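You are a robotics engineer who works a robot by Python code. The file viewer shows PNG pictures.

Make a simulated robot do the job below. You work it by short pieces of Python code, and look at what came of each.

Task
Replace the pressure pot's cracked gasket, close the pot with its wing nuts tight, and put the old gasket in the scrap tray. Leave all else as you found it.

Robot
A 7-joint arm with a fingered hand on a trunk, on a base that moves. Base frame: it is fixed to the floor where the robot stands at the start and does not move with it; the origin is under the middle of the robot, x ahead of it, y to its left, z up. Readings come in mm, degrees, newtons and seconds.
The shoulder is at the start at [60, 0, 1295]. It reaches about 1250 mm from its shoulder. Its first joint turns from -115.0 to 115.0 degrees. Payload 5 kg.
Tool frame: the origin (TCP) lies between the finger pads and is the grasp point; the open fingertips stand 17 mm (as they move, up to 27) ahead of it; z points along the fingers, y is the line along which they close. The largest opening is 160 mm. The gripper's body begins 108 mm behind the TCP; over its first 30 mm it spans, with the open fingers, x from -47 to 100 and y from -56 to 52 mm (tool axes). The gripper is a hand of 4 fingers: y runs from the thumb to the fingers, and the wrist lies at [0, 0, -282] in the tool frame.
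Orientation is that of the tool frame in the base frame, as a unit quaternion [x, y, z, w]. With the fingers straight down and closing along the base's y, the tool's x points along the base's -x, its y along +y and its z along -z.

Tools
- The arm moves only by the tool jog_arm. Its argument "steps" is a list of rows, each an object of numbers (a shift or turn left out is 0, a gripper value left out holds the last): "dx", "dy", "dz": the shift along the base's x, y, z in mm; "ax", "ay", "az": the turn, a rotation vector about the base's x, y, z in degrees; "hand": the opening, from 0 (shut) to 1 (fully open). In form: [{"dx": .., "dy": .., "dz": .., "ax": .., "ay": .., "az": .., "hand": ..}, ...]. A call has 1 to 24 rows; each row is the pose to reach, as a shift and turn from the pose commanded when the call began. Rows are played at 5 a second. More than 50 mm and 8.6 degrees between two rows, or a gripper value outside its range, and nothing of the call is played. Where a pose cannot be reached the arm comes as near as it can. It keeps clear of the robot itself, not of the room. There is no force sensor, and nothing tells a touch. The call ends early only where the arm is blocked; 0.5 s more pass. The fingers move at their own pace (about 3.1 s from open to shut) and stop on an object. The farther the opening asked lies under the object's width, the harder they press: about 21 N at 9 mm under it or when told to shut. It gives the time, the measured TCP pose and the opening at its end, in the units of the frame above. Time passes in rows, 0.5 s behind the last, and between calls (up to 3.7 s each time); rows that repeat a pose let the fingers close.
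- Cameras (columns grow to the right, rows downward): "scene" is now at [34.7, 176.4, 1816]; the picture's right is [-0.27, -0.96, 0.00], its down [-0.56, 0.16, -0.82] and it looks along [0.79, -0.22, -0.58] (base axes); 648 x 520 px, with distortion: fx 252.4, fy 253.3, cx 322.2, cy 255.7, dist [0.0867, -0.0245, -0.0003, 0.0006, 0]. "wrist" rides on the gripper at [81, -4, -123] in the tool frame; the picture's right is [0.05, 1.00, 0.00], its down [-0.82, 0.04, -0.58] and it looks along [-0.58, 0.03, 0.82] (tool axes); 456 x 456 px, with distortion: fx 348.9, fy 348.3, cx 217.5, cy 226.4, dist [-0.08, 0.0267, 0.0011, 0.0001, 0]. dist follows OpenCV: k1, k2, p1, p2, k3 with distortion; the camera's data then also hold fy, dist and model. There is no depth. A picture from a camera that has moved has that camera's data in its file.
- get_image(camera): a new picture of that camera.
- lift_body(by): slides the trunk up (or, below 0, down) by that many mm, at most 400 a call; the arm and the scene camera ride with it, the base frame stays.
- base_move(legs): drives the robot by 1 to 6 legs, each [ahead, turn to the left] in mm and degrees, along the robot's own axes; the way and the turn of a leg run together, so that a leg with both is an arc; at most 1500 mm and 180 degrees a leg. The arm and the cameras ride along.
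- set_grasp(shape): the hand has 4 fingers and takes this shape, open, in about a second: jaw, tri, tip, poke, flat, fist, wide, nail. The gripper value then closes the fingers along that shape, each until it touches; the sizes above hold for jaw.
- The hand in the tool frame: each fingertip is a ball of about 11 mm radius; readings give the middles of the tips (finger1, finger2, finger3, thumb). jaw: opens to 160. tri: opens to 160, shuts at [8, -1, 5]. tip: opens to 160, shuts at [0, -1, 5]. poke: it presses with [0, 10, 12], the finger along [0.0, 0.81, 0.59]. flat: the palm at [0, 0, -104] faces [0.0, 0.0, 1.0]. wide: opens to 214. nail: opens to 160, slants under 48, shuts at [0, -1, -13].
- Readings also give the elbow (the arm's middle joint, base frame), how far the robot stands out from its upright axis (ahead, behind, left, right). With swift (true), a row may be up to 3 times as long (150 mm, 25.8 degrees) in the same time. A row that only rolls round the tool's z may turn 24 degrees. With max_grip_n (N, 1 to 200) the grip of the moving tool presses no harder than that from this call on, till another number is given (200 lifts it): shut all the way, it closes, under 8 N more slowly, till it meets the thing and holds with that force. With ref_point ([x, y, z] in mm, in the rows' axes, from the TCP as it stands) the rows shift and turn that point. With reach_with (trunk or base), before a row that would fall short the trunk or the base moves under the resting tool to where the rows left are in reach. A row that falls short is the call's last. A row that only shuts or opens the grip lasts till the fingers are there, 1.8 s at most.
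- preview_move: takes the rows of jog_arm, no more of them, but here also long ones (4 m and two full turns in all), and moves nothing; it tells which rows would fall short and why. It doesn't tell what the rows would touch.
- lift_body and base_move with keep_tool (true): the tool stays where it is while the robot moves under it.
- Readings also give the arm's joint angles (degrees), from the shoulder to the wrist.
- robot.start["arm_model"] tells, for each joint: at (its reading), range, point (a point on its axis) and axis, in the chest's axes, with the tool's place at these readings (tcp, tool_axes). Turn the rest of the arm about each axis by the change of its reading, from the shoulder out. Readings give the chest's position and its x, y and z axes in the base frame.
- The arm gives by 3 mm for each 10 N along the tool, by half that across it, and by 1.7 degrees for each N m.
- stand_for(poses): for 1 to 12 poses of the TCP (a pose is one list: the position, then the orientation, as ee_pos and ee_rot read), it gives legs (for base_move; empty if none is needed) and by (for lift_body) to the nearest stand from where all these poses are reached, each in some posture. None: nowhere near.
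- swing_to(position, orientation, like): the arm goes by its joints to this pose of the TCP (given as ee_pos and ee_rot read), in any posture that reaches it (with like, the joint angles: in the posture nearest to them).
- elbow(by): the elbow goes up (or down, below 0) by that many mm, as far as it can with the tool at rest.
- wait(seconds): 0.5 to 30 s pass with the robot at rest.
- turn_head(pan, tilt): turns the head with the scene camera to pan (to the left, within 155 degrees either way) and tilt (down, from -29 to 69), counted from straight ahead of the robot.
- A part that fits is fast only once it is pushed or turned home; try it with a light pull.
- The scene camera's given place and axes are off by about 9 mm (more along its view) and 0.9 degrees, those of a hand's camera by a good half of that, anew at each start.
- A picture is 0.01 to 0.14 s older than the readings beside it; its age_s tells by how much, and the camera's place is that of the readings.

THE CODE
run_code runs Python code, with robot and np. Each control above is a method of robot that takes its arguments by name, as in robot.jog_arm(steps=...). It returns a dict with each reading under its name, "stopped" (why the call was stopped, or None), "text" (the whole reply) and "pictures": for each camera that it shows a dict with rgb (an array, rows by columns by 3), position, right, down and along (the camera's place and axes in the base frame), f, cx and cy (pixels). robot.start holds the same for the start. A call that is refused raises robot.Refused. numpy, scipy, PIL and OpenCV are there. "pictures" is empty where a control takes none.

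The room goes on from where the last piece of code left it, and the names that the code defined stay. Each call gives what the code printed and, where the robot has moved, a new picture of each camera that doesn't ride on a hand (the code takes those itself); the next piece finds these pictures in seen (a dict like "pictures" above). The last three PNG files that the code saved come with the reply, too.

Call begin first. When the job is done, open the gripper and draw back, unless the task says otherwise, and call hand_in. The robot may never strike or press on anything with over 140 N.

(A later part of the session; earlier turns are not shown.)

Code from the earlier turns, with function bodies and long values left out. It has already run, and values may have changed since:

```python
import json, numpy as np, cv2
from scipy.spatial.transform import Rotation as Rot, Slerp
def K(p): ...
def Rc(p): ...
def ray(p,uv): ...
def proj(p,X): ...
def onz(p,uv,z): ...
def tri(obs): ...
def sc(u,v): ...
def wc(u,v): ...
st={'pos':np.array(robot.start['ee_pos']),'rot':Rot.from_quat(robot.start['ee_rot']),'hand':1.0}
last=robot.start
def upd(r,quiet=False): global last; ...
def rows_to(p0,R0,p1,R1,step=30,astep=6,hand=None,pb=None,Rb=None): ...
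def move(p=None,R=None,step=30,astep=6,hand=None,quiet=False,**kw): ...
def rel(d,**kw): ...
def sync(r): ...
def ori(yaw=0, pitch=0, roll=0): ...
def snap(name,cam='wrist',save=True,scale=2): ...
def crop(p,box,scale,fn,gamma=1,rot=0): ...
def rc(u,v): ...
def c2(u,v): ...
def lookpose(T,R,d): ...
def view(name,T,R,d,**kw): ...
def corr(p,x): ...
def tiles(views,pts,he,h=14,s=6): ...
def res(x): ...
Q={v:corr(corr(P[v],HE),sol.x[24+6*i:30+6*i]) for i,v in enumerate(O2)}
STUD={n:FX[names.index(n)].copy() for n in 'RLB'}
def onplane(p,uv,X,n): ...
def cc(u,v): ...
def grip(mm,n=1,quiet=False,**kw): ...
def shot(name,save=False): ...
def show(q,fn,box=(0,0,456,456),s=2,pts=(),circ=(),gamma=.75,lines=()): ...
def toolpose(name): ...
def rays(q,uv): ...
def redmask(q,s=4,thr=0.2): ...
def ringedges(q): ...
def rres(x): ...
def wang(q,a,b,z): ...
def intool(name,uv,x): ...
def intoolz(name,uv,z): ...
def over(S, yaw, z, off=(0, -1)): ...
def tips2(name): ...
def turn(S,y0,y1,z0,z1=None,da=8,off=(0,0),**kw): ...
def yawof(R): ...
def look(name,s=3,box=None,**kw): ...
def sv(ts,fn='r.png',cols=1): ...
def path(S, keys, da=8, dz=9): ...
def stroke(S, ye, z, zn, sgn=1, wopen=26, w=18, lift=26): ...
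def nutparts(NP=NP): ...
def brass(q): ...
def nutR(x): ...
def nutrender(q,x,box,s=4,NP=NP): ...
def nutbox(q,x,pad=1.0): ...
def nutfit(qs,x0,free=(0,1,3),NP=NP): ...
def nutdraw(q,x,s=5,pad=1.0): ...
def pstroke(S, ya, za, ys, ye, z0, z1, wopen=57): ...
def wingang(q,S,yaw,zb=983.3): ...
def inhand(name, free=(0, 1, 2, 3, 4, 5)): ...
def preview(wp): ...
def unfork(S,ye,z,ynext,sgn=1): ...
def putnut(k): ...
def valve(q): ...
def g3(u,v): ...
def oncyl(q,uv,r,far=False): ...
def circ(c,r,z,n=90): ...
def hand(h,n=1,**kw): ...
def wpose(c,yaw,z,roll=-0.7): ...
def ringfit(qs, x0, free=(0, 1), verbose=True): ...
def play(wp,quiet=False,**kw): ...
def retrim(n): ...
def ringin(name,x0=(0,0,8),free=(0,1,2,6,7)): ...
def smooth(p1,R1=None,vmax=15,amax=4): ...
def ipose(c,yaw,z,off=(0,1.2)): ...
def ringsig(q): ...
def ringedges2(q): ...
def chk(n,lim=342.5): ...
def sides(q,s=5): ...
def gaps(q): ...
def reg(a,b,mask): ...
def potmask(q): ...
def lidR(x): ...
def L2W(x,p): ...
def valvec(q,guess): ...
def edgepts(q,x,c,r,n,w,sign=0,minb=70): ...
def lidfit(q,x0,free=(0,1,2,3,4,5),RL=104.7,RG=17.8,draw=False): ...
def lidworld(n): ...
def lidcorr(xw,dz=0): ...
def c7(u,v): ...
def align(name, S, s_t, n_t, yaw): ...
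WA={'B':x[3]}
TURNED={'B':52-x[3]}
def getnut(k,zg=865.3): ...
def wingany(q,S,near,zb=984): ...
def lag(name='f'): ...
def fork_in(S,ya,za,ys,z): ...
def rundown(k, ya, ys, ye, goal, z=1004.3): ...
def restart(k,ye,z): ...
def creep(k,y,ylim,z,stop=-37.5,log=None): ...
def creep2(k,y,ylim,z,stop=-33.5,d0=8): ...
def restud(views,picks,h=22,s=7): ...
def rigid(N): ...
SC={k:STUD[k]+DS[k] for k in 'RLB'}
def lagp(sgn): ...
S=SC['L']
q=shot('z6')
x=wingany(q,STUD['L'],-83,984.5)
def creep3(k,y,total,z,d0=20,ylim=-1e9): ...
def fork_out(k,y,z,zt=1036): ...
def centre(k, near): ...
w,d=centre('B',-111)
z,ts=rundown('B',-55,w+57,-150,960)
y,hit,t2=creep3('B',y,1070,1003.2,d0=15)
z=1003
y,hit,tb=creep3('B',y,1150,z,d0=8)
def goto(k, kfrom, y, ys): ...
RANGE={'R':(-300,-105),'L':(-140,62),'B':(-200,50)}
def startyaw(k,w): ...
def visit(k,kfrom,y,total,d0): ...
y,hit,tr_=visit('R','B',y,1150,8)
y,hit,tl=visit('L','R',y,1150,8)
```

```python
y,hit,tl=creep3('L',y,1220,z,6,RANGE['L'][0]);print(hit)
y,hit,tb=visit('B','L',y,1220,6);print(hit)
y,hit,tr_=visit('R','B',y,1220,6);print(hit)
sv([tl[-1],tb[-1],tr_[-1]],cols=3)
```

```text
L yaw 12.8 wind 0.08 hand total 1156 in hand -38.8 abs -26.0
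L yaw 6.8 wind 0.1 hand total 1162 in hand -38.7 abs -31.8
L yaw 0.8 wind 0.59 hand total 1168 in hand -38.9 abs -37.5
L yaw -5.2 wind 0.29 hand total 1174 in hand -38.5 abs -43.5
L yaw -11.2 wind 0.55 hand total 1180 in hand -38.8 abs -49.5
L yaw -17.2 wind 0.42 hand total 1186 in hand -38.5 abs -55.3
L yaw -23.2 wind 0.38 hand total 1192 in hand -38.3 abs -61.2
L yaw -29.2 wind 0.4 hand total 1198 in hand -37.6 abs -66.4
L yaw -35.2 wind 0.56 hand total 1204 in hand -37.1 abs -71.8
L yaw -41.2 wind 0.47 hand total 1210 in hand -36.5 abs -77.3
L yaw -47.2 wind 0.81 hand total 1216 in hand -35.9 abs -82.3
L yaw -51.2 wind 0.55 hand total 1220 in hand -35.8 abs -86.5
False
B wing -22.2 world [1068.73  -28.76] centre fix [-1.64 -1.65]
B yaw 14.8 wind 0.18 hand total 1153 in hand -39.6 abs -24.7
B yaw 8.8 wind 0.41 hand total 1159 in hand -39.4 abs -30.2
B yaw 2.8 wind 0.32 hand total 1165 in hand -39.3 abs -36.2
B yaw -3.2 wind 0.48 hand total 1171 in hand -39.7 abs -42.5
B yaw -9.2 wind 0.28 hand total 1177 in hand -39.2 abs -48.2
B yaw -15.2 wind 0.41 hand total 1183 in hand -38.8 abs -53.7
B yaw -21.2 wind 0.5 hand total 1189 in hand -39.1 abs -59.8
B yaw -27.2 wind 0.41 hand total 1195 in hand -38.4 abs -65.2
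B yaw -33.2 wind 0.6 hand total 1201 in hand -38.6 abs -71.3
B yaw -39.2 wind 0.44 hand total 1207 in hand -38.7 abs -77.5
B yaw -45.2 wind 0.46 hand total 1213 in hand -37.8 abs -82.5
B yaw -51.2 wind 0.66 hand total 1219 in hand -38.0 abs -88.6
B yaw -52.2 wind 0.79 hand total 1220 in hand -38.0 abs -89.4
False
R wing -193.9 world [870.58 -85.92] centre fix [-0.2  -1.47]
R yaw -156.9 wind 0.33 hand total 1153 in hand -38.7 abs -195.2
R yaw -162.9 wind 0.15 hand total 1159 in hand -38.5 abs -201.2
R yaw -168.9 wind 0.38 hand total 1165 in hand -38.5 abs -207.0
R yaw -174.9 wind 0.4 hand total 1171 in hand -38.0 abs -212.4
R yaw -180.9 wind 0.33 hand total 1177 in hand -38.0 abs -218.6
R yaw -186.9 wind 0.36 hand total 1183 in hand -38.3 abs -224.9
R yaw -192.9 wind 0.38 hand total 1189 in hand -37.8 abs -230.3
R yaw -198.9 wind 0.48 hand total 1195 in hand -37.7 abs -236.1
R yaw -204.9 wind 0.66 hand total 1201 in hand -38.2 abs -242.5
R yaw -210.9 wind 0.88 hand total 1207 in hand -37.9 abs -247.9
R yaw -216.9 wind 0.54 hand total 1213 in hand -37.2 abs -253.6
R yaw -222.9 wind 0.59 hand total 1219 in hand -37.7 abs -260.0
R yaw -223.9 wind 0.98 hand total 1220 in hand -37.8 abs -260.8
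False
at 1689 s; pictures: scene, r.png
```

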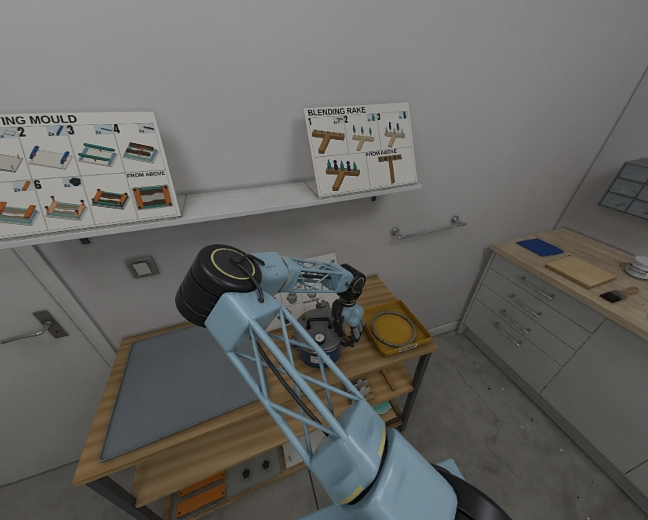

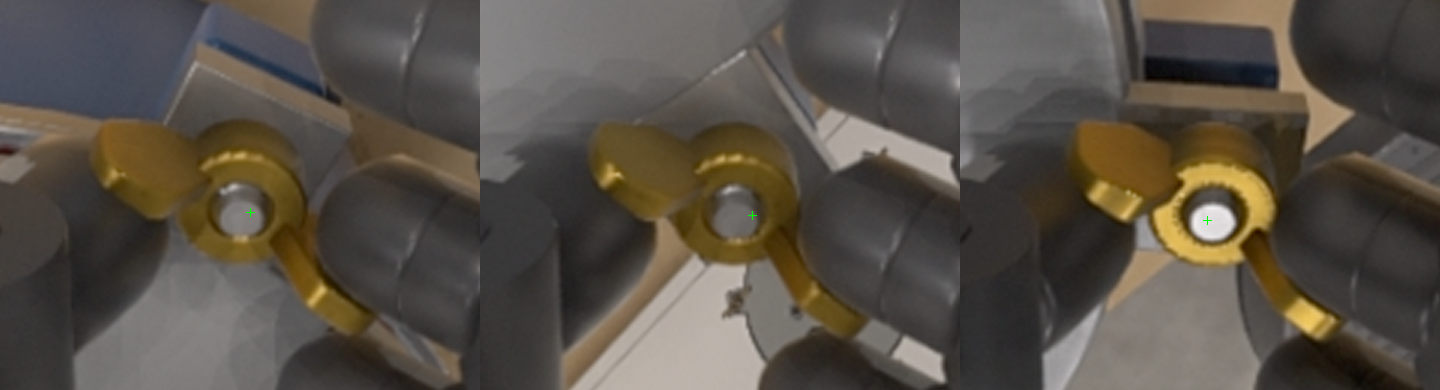

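```python
import inspect
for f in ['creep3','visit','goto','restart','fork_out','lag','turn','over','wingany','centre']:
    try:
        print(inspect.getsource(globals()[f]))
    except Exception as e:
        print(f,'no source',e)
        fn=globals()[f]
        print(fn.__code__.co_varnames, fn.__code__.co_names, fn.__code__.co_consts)
print(y,z,WA,TURNED,RANGE,SC)
```

```text
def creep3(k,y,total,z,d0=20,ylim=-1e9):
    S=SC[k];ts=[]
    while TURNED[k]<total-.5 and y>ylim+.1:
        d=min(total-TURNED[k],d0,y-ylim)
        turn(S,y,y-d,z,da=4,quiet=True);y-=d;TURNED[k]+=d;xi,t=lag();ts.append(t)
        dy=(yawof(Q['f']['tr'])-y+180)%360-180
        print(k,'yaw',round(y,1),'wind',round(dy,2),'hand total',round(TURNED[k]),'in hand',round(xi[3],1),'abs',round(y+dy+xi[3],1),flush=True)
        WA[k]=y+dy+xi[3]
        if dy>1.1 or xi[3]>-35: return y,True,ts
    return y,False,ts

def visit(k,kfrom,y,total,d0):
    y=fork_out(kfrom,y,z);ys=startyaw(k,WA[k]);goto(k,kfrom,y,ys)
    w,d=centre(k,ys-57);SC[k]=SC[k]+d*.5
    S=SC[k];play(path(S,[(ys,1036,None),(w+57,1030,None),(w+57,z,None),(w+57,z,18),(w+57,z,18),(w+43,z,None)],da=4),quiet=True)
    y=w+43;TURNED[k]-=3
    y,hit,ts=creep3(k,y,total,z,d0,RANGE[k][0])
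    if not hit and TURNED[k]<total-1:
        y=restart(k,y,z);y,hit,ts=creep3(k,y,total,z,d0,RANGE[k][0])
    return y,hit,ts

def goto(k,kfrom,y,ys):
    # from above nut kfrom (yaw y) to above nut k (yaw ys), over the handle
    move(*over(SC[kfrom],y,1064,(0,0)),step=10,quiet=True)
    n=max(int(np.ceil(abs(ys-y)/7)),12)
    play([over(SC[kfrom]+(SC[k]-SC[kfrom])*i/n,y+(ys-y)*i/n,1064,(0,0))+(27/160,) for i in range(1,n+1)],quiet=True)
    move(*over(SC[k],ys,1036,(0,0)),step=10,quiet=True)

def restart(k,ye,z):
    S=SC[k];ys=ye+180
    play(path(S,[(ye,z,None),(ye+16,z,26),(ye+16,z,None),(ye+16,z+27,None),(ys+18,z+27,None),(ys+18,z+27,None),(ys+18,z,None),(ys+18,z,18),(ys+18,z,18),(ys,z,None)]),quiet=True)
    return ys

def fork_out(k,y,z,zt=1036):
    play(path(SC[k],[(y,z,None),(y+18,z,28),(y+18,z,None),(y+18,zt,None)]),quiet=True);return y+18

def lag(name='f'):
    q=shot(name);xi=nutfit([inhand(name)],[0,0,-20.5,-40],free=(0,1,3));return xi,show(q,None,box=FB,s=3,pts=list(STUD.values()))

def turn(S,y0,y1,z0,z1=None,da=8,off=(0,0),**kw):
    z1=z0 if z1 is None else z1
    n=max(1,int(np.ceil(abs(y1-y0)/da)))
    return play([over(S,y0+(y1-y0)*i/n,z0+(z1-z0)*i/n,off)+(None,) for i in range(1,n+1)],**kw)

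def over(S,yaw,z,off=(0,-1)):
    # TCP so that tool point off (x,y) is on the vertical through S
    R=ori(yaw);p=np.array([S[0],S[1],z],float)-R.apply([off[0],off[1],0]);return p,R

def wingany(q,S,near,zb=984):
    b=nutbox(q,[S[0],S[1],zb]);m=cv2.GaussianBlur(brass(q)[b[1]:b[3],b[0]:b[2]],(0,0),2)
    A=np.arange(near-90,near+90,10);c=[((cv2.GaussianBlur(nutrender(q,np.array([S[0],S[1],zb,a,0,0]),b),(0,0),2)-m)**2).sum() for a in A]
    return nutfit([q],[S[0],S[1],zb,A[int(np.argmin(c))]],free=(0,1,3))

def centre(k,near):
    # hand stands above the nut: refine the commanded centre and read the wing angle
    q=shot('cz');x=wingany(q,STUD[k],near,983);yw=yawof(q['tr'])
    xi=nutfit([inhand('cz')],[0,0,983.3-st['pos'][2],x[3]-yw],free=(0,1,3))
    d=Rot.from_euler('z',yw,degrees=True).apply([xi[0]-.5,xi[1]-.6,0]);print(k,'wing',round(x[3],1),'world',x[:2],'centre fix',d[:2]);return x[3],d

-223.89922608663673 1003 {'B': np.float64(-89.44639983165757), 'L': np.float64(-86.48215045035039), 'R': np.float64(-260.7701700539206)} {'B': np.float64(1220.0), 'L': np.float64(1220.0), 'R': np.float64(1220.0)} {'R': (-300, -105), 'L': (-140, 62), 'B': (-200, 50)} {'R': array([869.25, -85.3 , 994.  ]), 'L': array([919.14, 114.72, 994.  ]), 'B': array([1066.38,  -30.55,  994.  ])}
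at 1689 s; pictures: none, as the robot has not moved
```

```python
def creep3(k,y,total,z,d0=20,ylim=-1e9):
    S=SC[k];ts=[]
    while TURNED[k]<total-.5 and y>ylim+.1:
        d=min(total-TURNED[k],d0 if TURNED[k]<1250 else min(d0,3),y-ylim)
        turn(S,y,y-d,z,da=4,quiet=True);y-=d;TURNED[k]+=d;xi,t=lag();ts.append(t)
        dy=(yawof(Q['f']['tr'])-y+180)%360-180
        print(k,'yaw',round(y,1),'wind',round(dy,2),'hand total',round(TURNED[k]),'in hand',round(xi[3],1),'abs',round(y+dy+xi[3],1),flush=True)
        WA[k]=y+dy+xi[3]
        if dy>WL or xi[3]>-32: return y,True,ts
    return y,False,ts
WL=1.45
y,hit,ts=creep3('R',y,1300,z,6,RANGE['R'][0])
print(hit)
sv(ts[-6:],3)
```

```text
R yaw -229.9 wind 0.97 hand total 1226 in hand -37.2 abs -266.1
R yaw -235.9 wind 1.13 hand total 1232 in hand -37.1 abs -271.8
R yaw -241.9 wind 0.97 hand total 1238 in hand -36.9 abs -277.8
R yaw -247.9 wind 0.74 hand total 1244 in hand -36.8 abs -283.9
R yaw -253.9 wind 1.31 hand total 1250 in hand -36.5 abs -289.1
R yaw -256.9 wind 1.19 hand total 1253 in hand -36.8 abs -292.5
R yaw -259.9 wind 1.83 hand total 1256 in hand -35.8 abs -293.9
True
Traceback (most recent call last):
  File "code113", line 14, in <module>
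    sv(ts[-6:],3)
    ~~^^^^^^^^^^^
  File "code22", line 10, in sv
    Image.fromarray(np.vstack([np.hstack(ts[i:i+cols]) for i in range(0,len(ts),cols)])).save(fn)
    ~~~~~~~~~~~~~~~~~~~~~~~~~~~~~~~~~~~~~~~~~~~~~~~~~~~~~~~~~~~~~~~~~~~~~~~~~~~~~~~~~~~~~~~~~^^^^
ValueError: unknown file extension:
at 1697 s; pictures: scene
```

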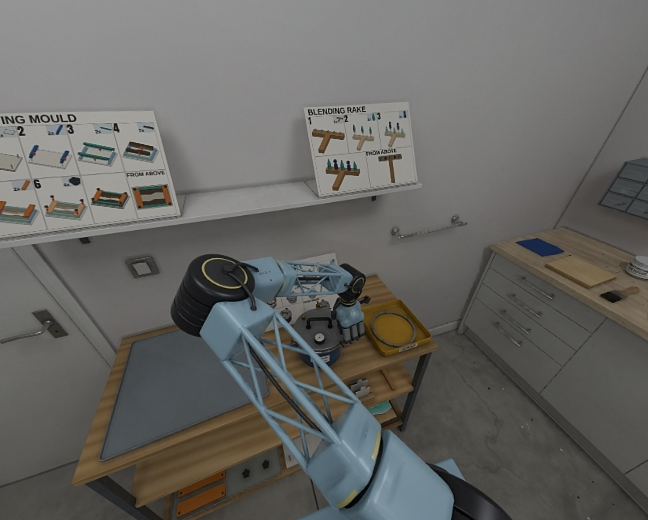

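```python
WL=2.2
y,hit,ts=creep3('R',y,1266,z,2,RANGE['R'][0])
print(hit)
sv(ts[-4:],cols=2)
```

```text
R yaw -261.9 wind 2.29 hand total 1258 in hand -35.0 abs -294.6
True
at 1698 s; pictures: scene, r.png
```

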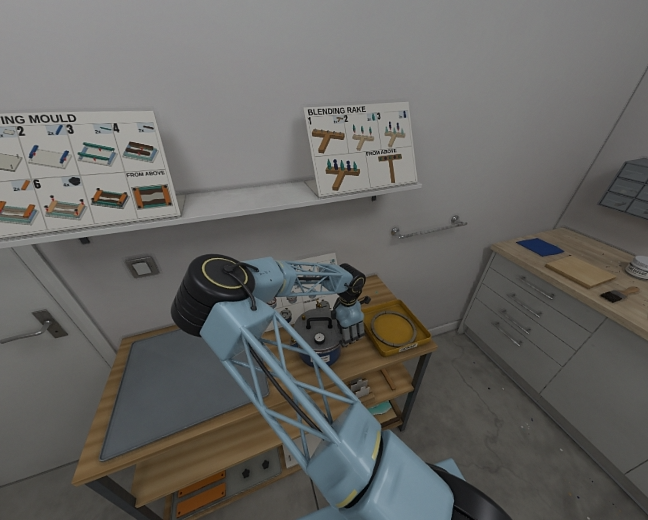

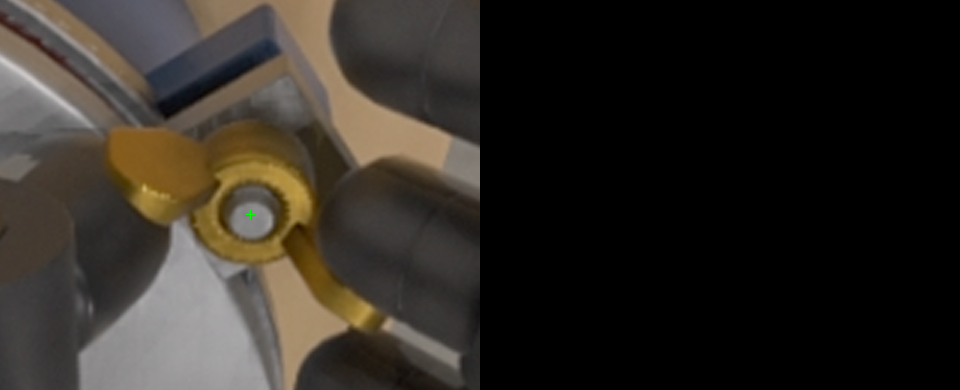

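```python
WL=1.6
y,hit,ts=visit('L','R',y,1310,5)
print(hit,y)
sv(ts[-4:],cols=2)
```

```text
L wing -81.2 world [920.87 115.09] centre fix [-0.19 -0.68]
L yaw -43.2 wind 0.08 hand total 1222 in hand -40.5 abs -83.6
L yaw -48.2 wind 0.51 hand total 1227 in hand -38.1 abs -85.7
L yaw -53.2 wind 0.69 hand total 1232 in hand -36.9 abs -89.4
L yaw -58.2 wind 0.77 hand total 1237 in hand -36.7 abs -94.1
L yaw -63.2 wind 1.05 hand total 1242 in hand -37.0 abs -99.1
L yaw -68.2 wind 1.25 hand total 1247 in hand -37.2 abs -104.1
L yaw -73.2 wind 0.97 hand total 1252 in hand -37.3 abs -109.4
L yaw -76.2 wind 1.27 hand total 1255 in hand -37.3 abs -112.2
L yaw -79.2 wind 1.65 hand total 1258 in hand -36.5 abs -114.0
True -79.15248233436239
at 1725 s; pictures: scene, r.png
```

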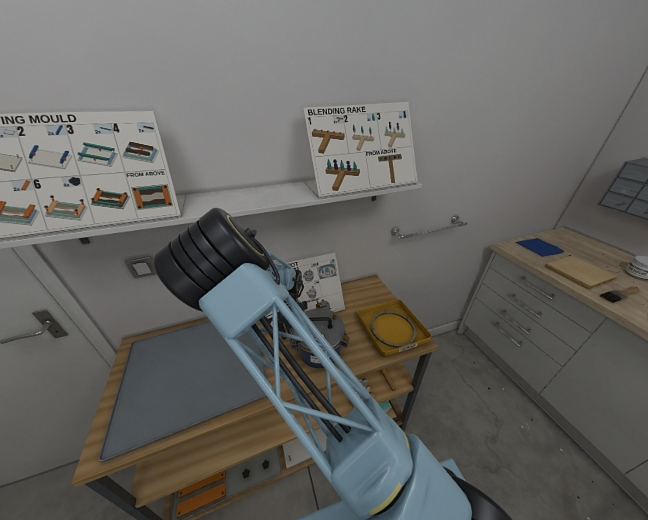

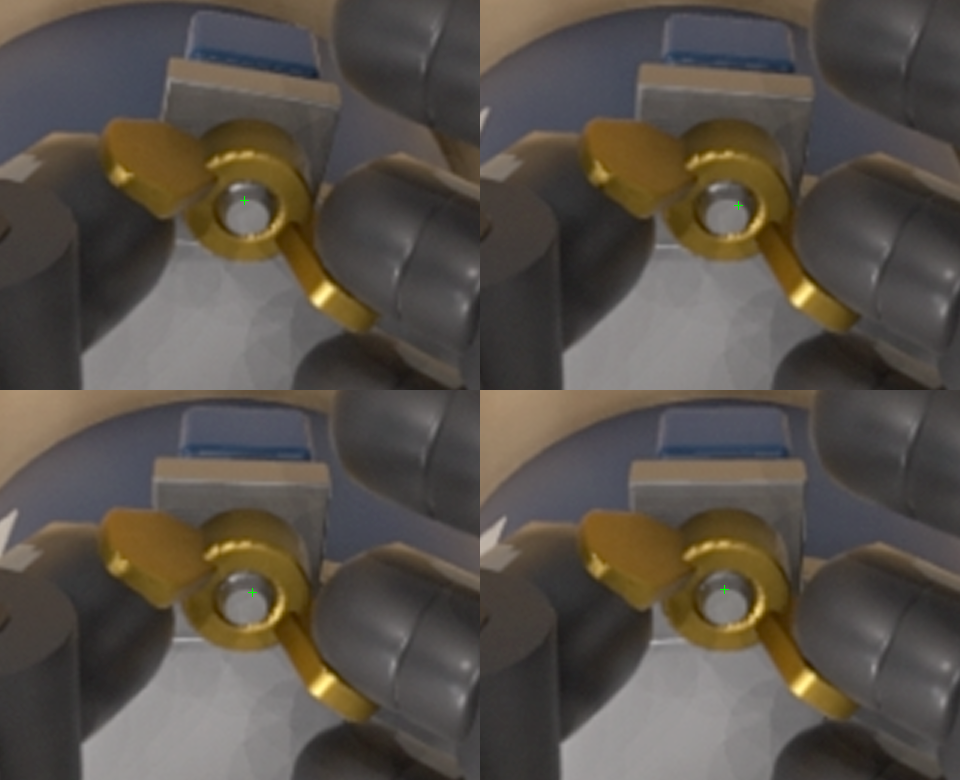

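```python
WL=2.05
y,hit,ts=creep3('L',y,1280,z,2,RANGE['L'][0])
print(hit,y)
sv(ts[-2:],cols=2)
```

```text
L yaw -81.2 wind 2.6 hand total 1260 in hand -36.0 abs -114.6
True -81.15248233436239
at 1726 s; pictures: scene, r.png
```

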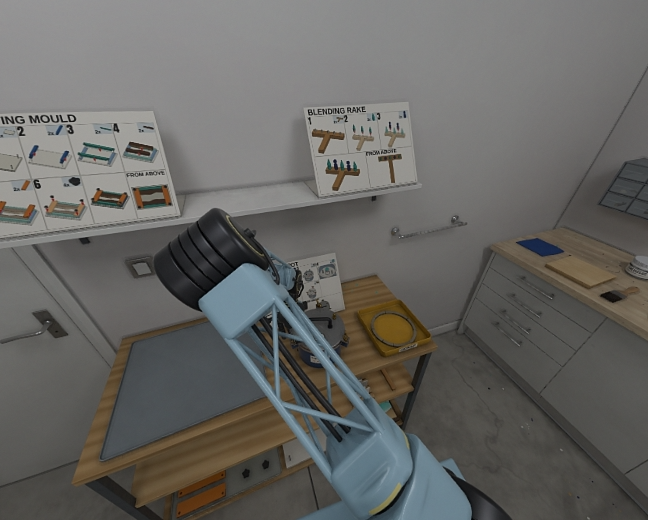

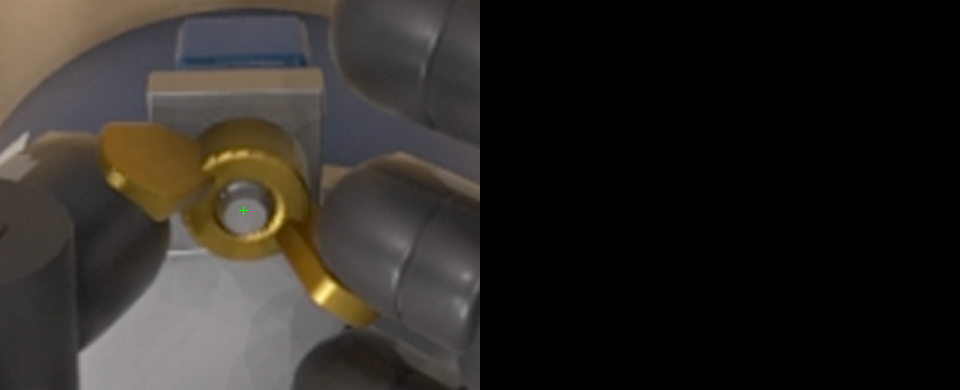

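```python
WL=1.55
y,hit,ts=visit('B','L',y,1310,5)
print(hit,y)
sv(ts[-4:],cols=2)
```

```text
B wing -84.9 world [1068.43  -30.24] centre fix [-0.21 -0.52]
B yaw -46.9 wind 0.43 hand total 1222 in hand -39.5 abs -86.0
B yaw -51.9 wind 0.76 hand total 1227 in hand -37.3 abs -88.5
B yaw -56.9 wind 0.99 hand total 1232 in hand -37.4 abs -93.3
B yaw -61.9 wind 0.76 hand total 1237 in hand -37.3 abs -98.5
B yaw -66.9 wind 0.87 hand total 1242 in hand -38.0 abs -104.0
B yaw -71.9 wind 0.91 hand total 1247 in hand -37.9 abs -108.9
B yaw -76.9 wind 1.07 hand total 1252 in hand -38.2 abs -114.1
B yaw -79.9 wind 0.98 hand total 1255 in hand -38.0 abs -116.9
B yaw -82.9 wind 0.97 hand total 1258 in hand -38.0 abs -119.9
B yaw -85.9 wind 1.13 hand total 1261 in hand -38.1 abs -122.9
B yaw -88.9 wind 1.21 hand total 1264 in hand -38.0 abs -125.7
B yaw -91.9 wind 0.97 hand total 1267 in hand -37.8 abs -128.8
B yaw -94.9 wind 1.22 hand total 1270 in hand -37.7 abs -131.4
B yaw -97.9 wind 1.13 hand total 1273 in hand -37.8 abs -134.6
B yaw -100.9 wind 1.29 hand total 1276 in hand -37.7 abs -137.3
B yaw -103.9 wind 1.12 hand total 1279 in hand -37.8 abs -140.7
B yaw -106.9 wind 1.42 hand total 1282 in hand -37.6 abs -143.1
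B yaw -109.9 wind 1.14 hand total 1285 in hand -37.6 abs -146.4
B yaw -112.9 wind 1.5 hand total 1288 in hand -37.3 abs -148.8
B yaw -115.9 wind 1.45 hand total 1291 in hand -37.2 abs -151.7
B yaw -118.9 wind 1.2 hand total 1294 in hand -37.1 abs -154.8
B yaw -121.9 wind 1.53 hand total 1297 in hand -37.3 abs -157.7
B yaw -124.9 wind 1.4 hand total 1300 in hand -37.0 abs -160.6
B yaw -127.9 wind 1.69 hand total 1303 in hand -37.2 abs -163.5
True -127.9429621996453
at 1764 s; pictures: scene, r.png
```

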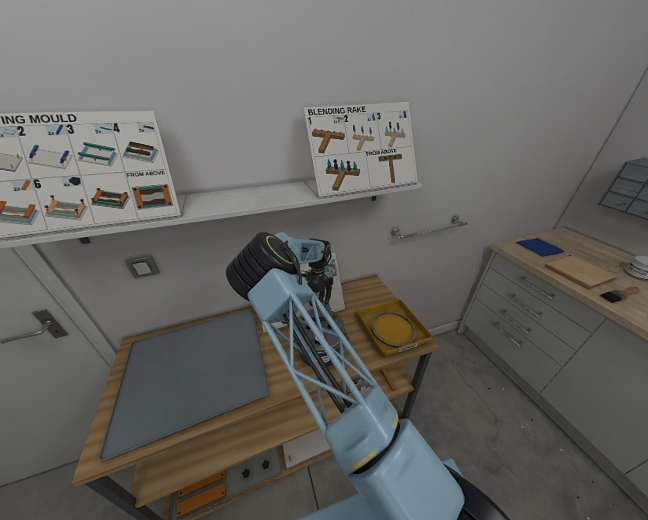

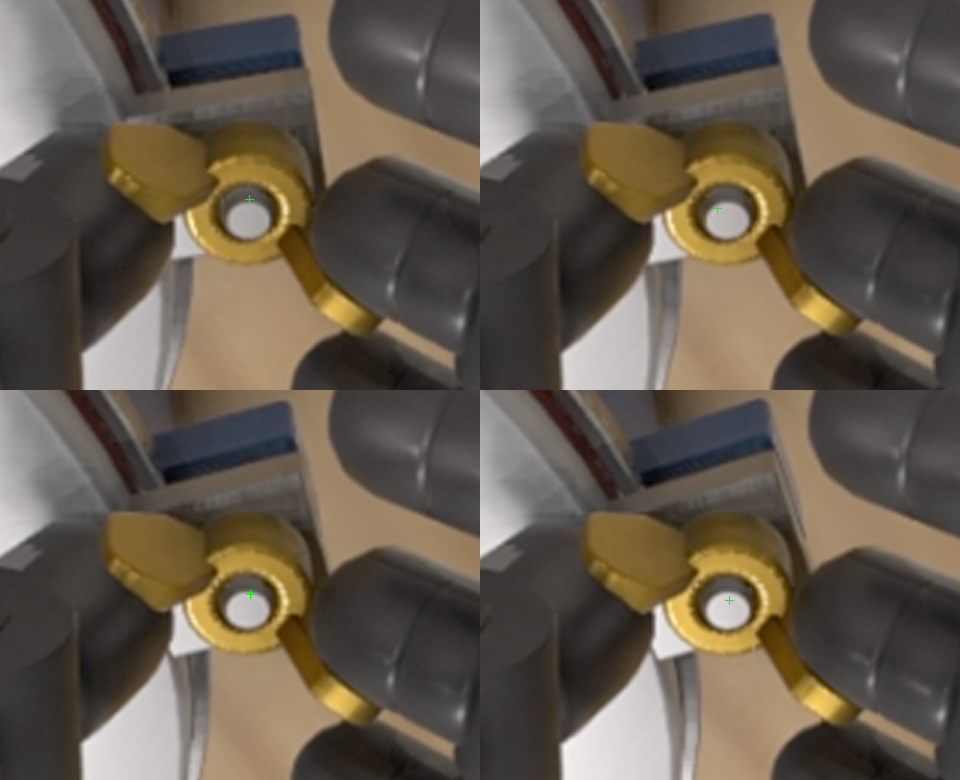

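```python
WL=2.1
y,hit,ts=creep3('B',y,1335,z,2,RANGE['B'][0])
print(hit,y)
sv(ts[-2:],cols=2)
```

```text
B yaw -129.9 wind 1.79 hand total 1305 in hand -36.8 abs -165.0
B yaw -131.9 wind 1.59 hand total 1307 in hand -36.9 abs -167.2
B yaw -133.9 wind 1.74 hand total 1309 in hand -36.7 abs -168.9
B yaw -135.9 wind 2.36 hand total 1311 in hand -35.6 abs -169.2
True -135.9429621996453
at 1768 s; pictures: scene, r.png
```

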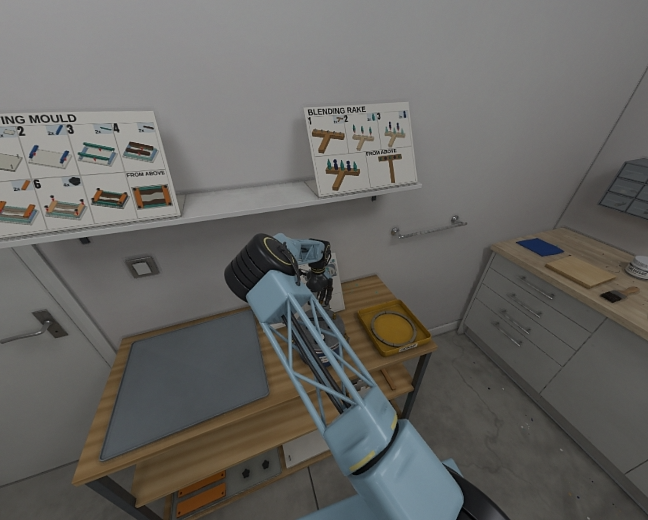

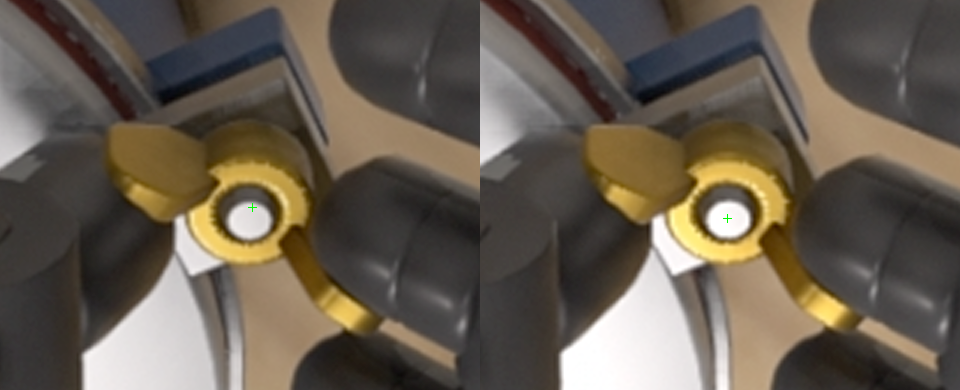

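```python
def creep3(k,y,total,z,d0=20,ylim=-1e9):
    S=SC[k];ts=[];last=0
    while TURNED[k]<total-.5 and y>ylim+.1:
        d=min(total-TURNED[k],d0 if last<1.3 else 2,y-ylim)
        turn(S,y,y-d,z,da=4,quiet=True);y-=d;TURNED[k]+=d;xi,t=lag();ts.append(t)
        dy=(yawof(Q['f']['tr'])-y+180)%360-180;last=dy
        print(k,'yaw',round(y,1),'wind',round(dy,2),'hand total',round(TURNED[k]),'in hand',round(xi[3],1),'abs',round(y+dy+xi[3],1),flush=True)
        WA[k]=y+dy+xi[3]
        if dy>WL or xi[3]>-32: return y,True,ts
    return y,False,ts
print(startyaw('R',WA['R']))
WL=2.1
y,hit,ts=visit('R','B',y,1330,3)
print(hit,y)
sv(ts[-2:],cols=2)
```

```text
-237.62538774198595
R wing -290.5 world [870.88 -86.06] centre fix [ 1.36 -0.73]
R yaw -250.5 wind 0.25 hand total 1258 in hand -40.1 abs -290.3
R yaw -253.5 wind 0.13 hand total 1261 in hand -38.2 abs -291.5
R yaw -256.5 wind 0.84 hand total 1264 in hand -37.0 abs -292.6
R yaw -259.5 wind 1.06 hand total 1267 in hand -36.0 abs -294.4
R yaw -262.5 wind 2.19 hand total 1270 in hand -34.9 abs -295.1
True -262.4566182812411
at 1785 s; pictures: scene, r.png
```

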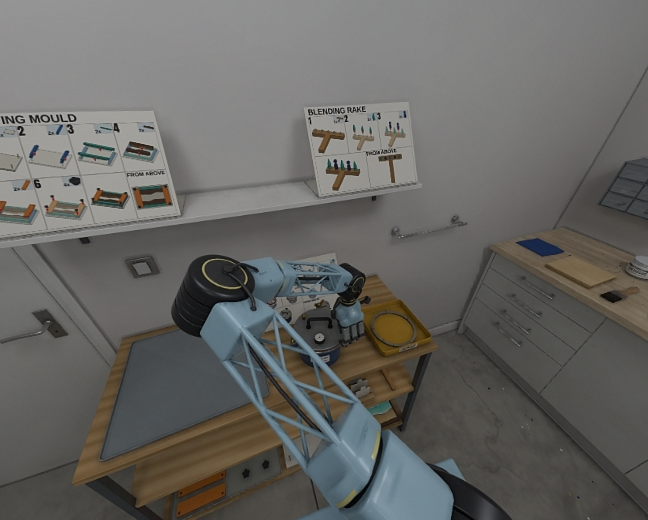

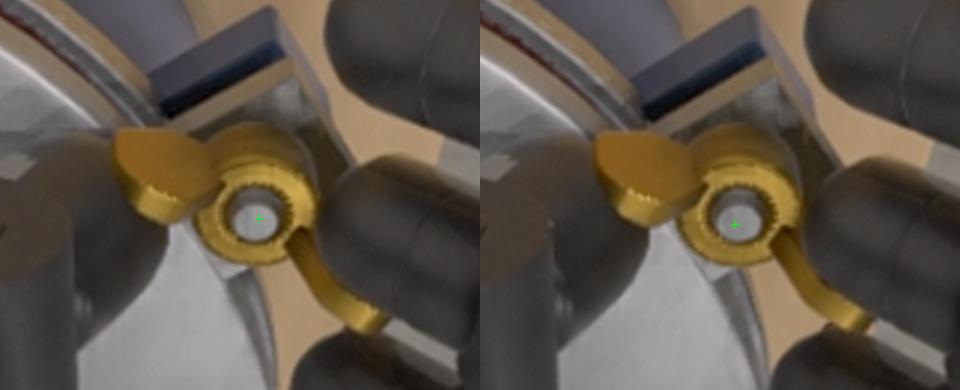

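```python
WL=2.1
y,hit,ts=visit('L','R',y,1330,3)
print(hit,y)
sv(ts[-2:],cols=2)
```

```text
L wing -107.8 world [922.35 114.51] centre fix [-0.81  1.09]
L yaw -67.8 wind -0.06 hand total 1260 in hand -41.2 abs -109.0
L yaw -70.8 wind 0.31 hand total 1263 in hand -39.1 abs -109.6
L yaw -73.8 wind 0.44 hand total 1266 in hand -37.9 abs -111.2
L yaw -76.8 wind 0.74 hand total 1269 in hand -36.7 abs -112.8
L yaw -79.8 wind 1.37 hand total 1272 in hand -35.3 abs -113.7
L yaw -81.8 wind 2.23 hand total 1274 in hand -35.1 abs -114.6
True -81.76789122804382
at 1807 s; pictures: scene, r.png
```

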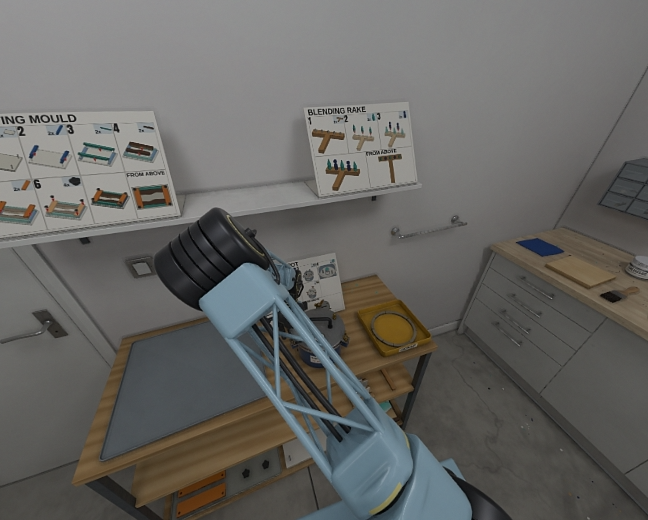

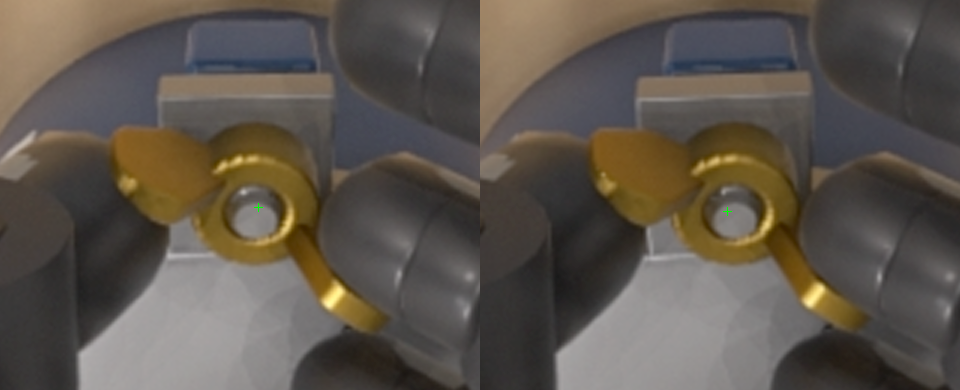

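```python
y=fork_out('L',y,z)
move(*over(SC['L'],y,1075,(0,0)),step=10,quiet=True)
print(y,list(Q.keys()))
print(lookpose([940,0,1000],ori(-90,-20),260))
```

```text
-63.76789122804382 ['b1', 'b2', 'b3', 'b4', 'b5', 'b6', 'b7', 'c1', 'c2', 'a1', 'a2', 'w0', 'f1', 'm1', 'm2', 'm3', 'r1', 'r2', 'r3', 'r4', 'r5', 'r6', 'r7', 'r8', 'r9', 'r10', 'r11', 'r12', 'c3', 'r13', 'r14', 'r15', 'r16', 'r17', 'r18', 'r19', 'r20', 'r21', 'x', 'r22', 'r23', 'r24', 'p1', 'p2', 'p3', 'p4', 'p5', 'l1', 'l2', 'l3', 'l4', 'l5', 'l6', 'l7', 'l8', 'l9', 'l10', 'l11', 'l12', 'l13', 'l14', 'k1', 'k2', 'k3', 'k4', 'k5', 'k6', 'k7', 'k8', 'k9', 'k10', 'k11', 'k12', 'k13', 'k14', 'h0', 'h1', 'h2', 'h3', 'h4', 'h5', 'h6', 'h7', 'h8', 'h9', 'h10', 'g1', 'g2', 'g3', 'y1', 'y2', 'g4', 'g5', 'g6', 'g7', 'g8', 'g9', 'g10', 'y3', 'e1', 'e2', 'n1', 'n2', 'n3', 'n4', 'n5', 'n6', 'n7', 'n8', 'n9', 'n10', 'n11', 'n12', 'n13', 'n14', 'n15', 'n16', 'n17', 'n18', 'n19', 'n20', 'n21', 'n22', 'n23', 'n24', 'n25', 'n26', 'n27', 'n28', 'n29', 'n30', 'n31', 'n32', 'n33', 'u0', 'u1', 'u2', 'u3', 'u4', 'u5', 'j0', 'j1', 'j2', 'j3', 'j4', 'j5', 'j6', 'j7', 'j8', 'j9', 'j10', 'j11', 'j12', 'p6', 'p7', 'p8', 'p9', 'w1', 'w2', 'w3', 'w4', 'w5', 'w6', 'w7', 'w8', 'w9', 'w10', 'w11', 'w12', 'w13', 'w14', 'f', 'z1', 'z2', 'z3', 'z4', 'z5', 'z6', 'cz']
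[ 936.2    34.36 1107.39]
at 1810 s; pictures: scene
```

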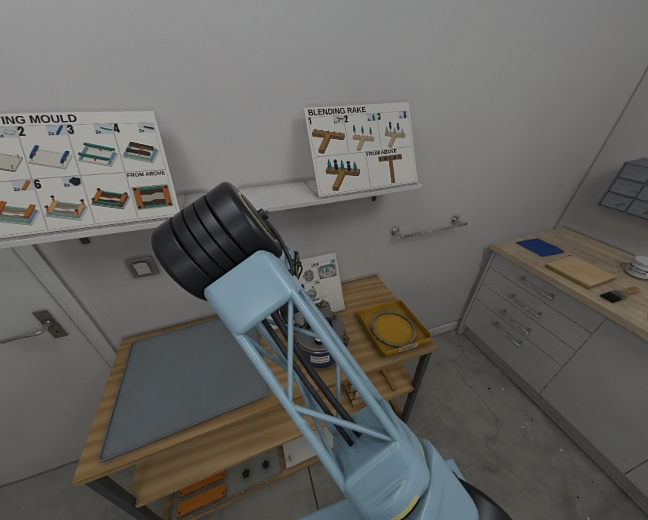

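```python
move(st['pos']+[0,0,30],step=10,quiet=True)
R=ori(-90,-20);move(lookpose([940,0,1000],R,260),R,hand=1,quiet=True)
q=shot('v1');x,t1=lidfit(q,[953,0,983,-14.5,0,0],draw=True);print(x.round(2))
R=ori(0,-15);move(lookpose([940,0,1000],R,260),R,quiet=True)
q=shot('v2');x,t2=lidfit(q,[953,0,983,-14.5,0,0],draw=True);print(x.round(2))
sv([show(Q['v1'],None,s=1.6),show(Q['v2'],None,s=1.6)],cols=2)
sv([show(Q[k],None,s=.8) for k in ['b1','b2','b3','b4','b5','b6','b7','c1','c2','a1','a2','w0']],'old.png',cols=4)
```

```text
RG 18.07 237 72 0.17
[953.28  -0.42 983.29 -15.92   1.04  -0.32]
RG 18.03 232 72 0.17
[951.02  -0.56 984.06 -15.1    0.23   0.02]
at 1818 s; pictures: scene, r.png, old.png
```

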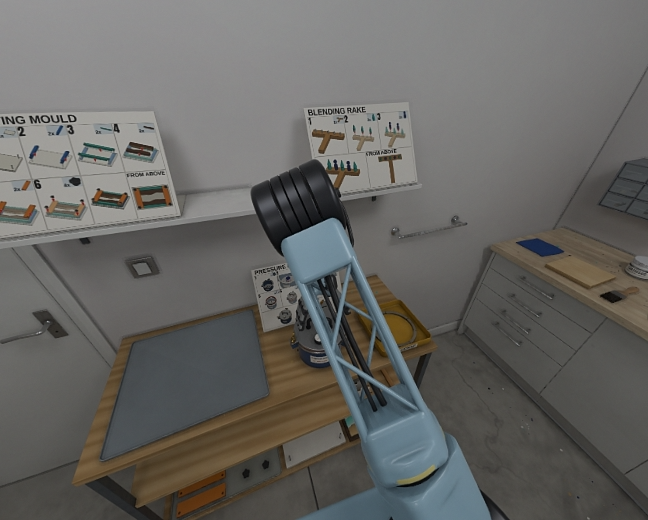

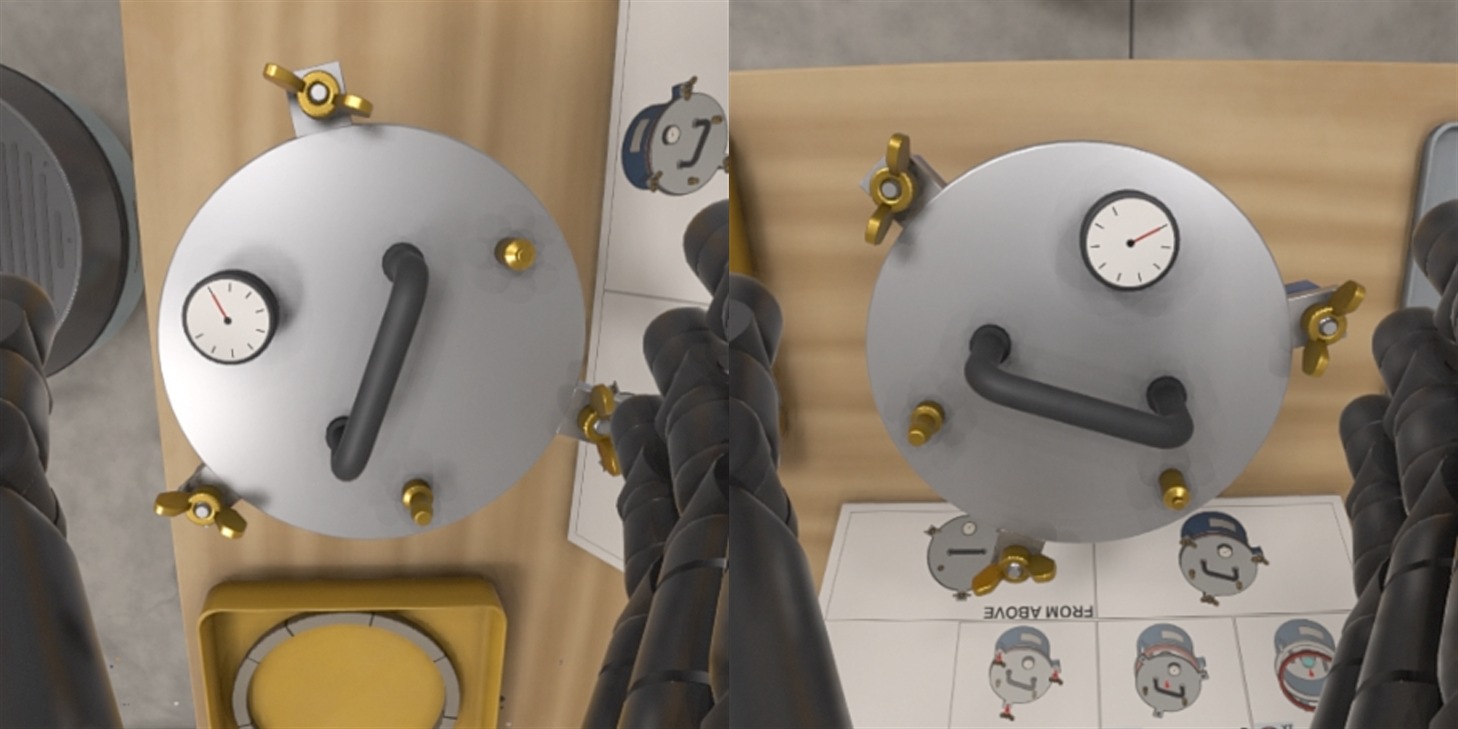

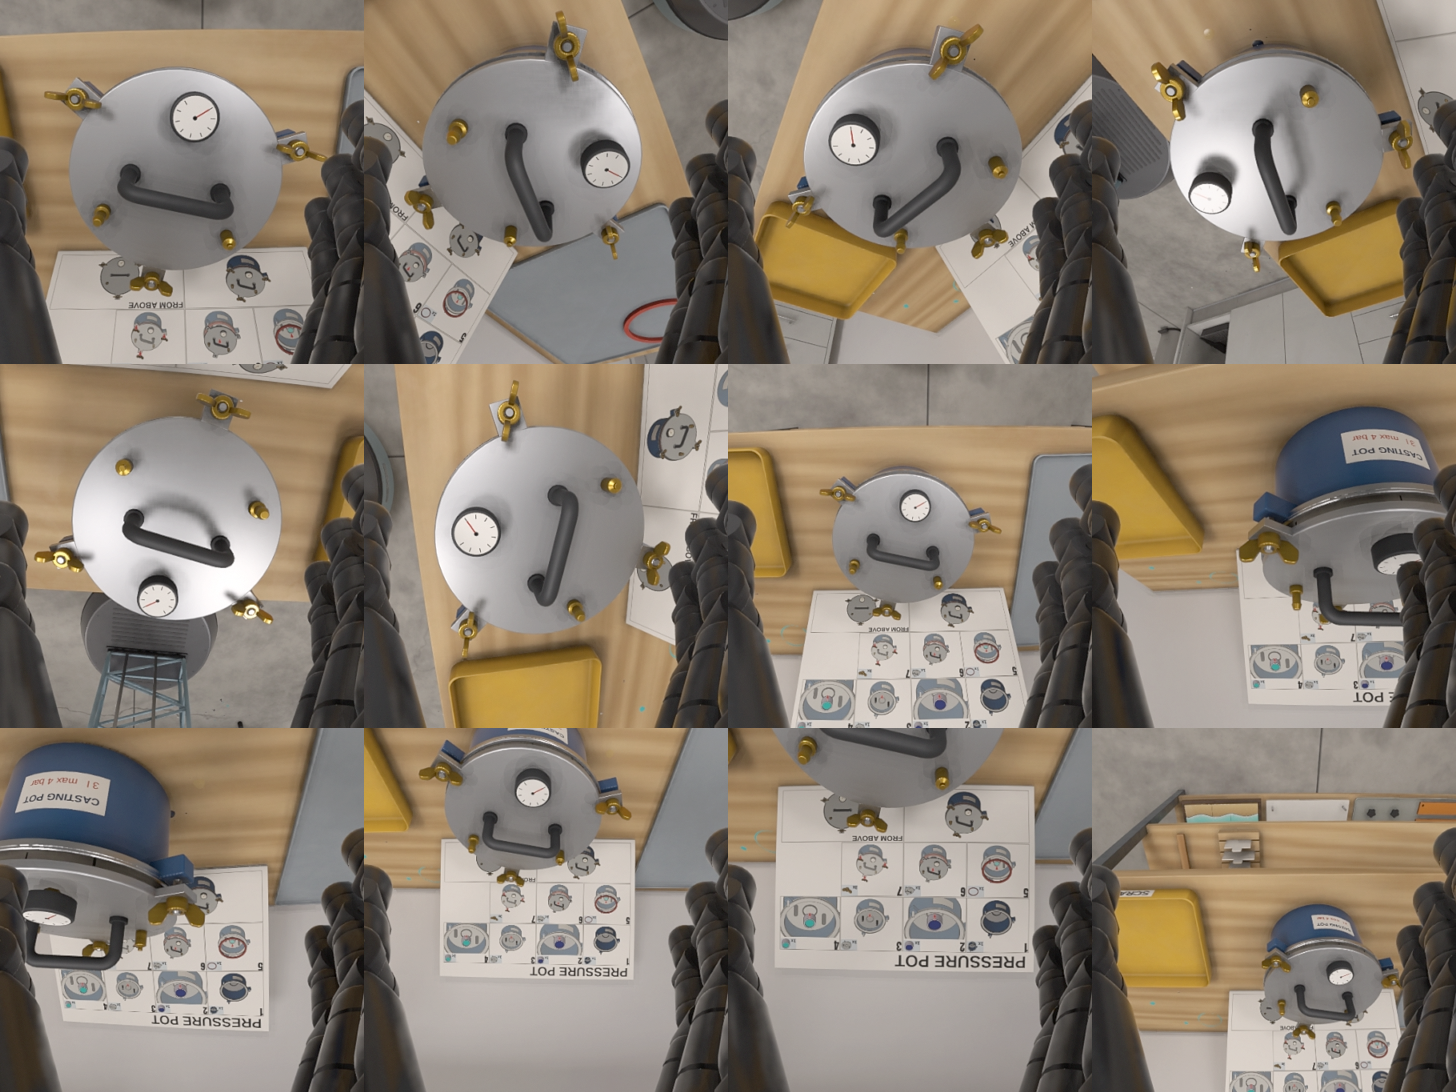

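```python
print(Q['c1'].keys())
for k in ['b1','b6','c1','c2','a1','v1','v2']:
    q=Q[k];print(k,np.round(q.get('tp'),1) if 'tp' in q else None,q['tr'].as_euler('ZYX',degrees=True).round(1),np.round(q['position'],1))
sv([show(Q['c1'],None,s=1.6),show(Q['c2'],None,s=1.6)],cols=2)
```

```text
dict_keys(['position', 'right', 'down', 'along', 'f', 'cx', 'cy', 'fy', 'dist', 'model', 'age_s', 'rgb', 'tcp', 'tr'])
b1 None [-179.9  -14.9  179.9] [ 854.    -7.6 1240.2]
b6 None [ 93.6 -19.6 169.4] [ 890.9   67.7 1241.4]
c1 None [170.2  24.7 179.9] [ 680.4  -64.7 1103.3]
c2 None [ 170.2   34.8 -179.8] [ 692.8  144.1 1071.2]
a1 None [180.   24.7 180. ] [ 680.8   17.7 1275.1]
v1 None [  90.2  -20.  -179.9] [ 935.2   66.8 1246.4]
v2 None [-179.7  -15.2  179.7] [ 853.7   -8.8 1239.9]
at 1818 s; pictures: r.png
```

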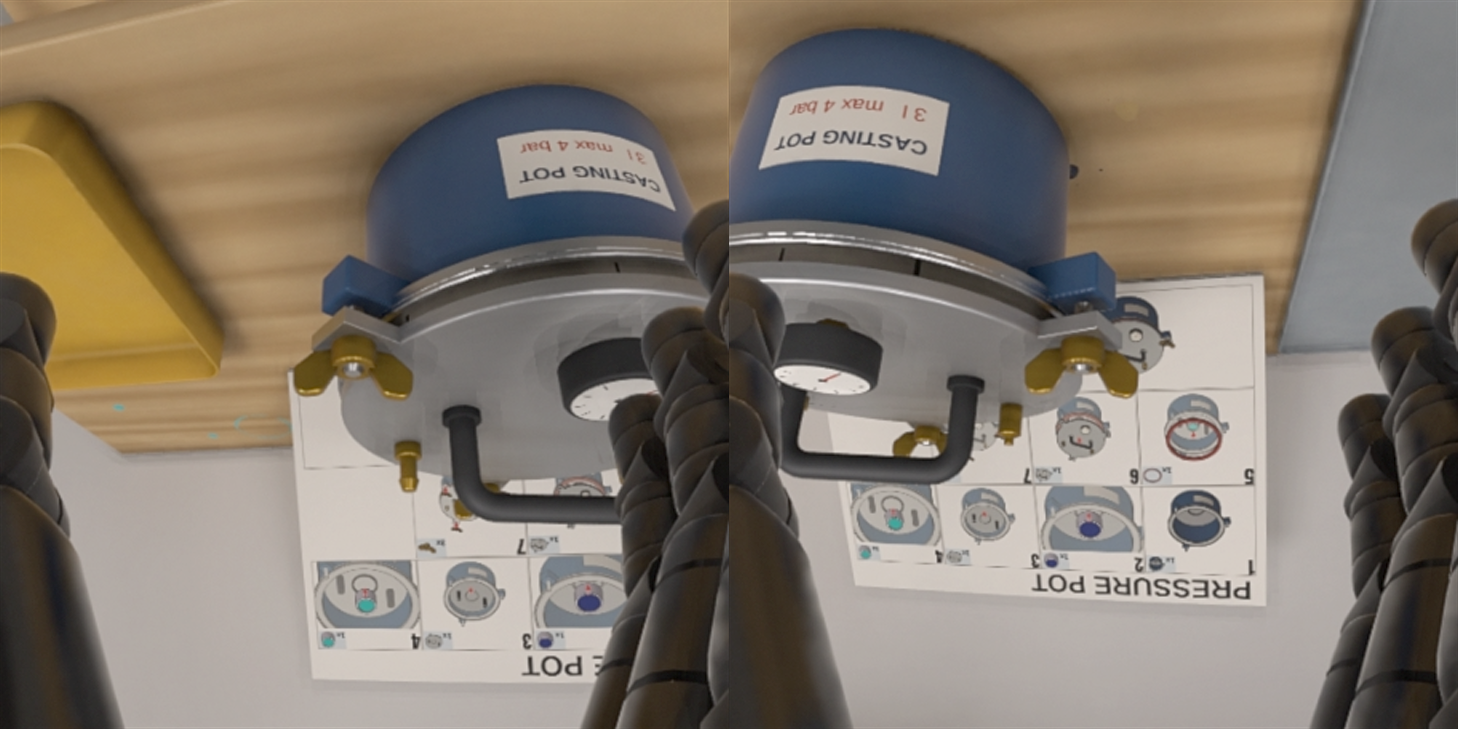

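```python
for k in ['c1','c2','a1','w0']: print(k,np.round(Q[k]['tcp'],1),np.round(Q[k]['tips'],0) if 'tips' in Q[k] else None)
print(st['pos'],last['joints'] if 'joints' in last else last.keys())
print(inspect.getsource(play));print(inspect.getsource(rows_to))
```

```text
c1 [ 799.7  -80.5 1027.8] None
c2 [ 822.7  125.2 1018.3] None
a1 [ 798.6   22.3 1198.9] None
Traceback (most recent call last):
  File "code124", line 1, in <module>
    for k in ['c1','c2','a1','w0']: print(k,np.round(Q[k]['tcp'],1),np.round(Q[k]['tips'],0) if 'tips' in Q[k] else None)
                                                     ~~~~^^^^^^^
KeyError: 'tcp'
at 1818 s; pictures: none, as the robot has not moved
```

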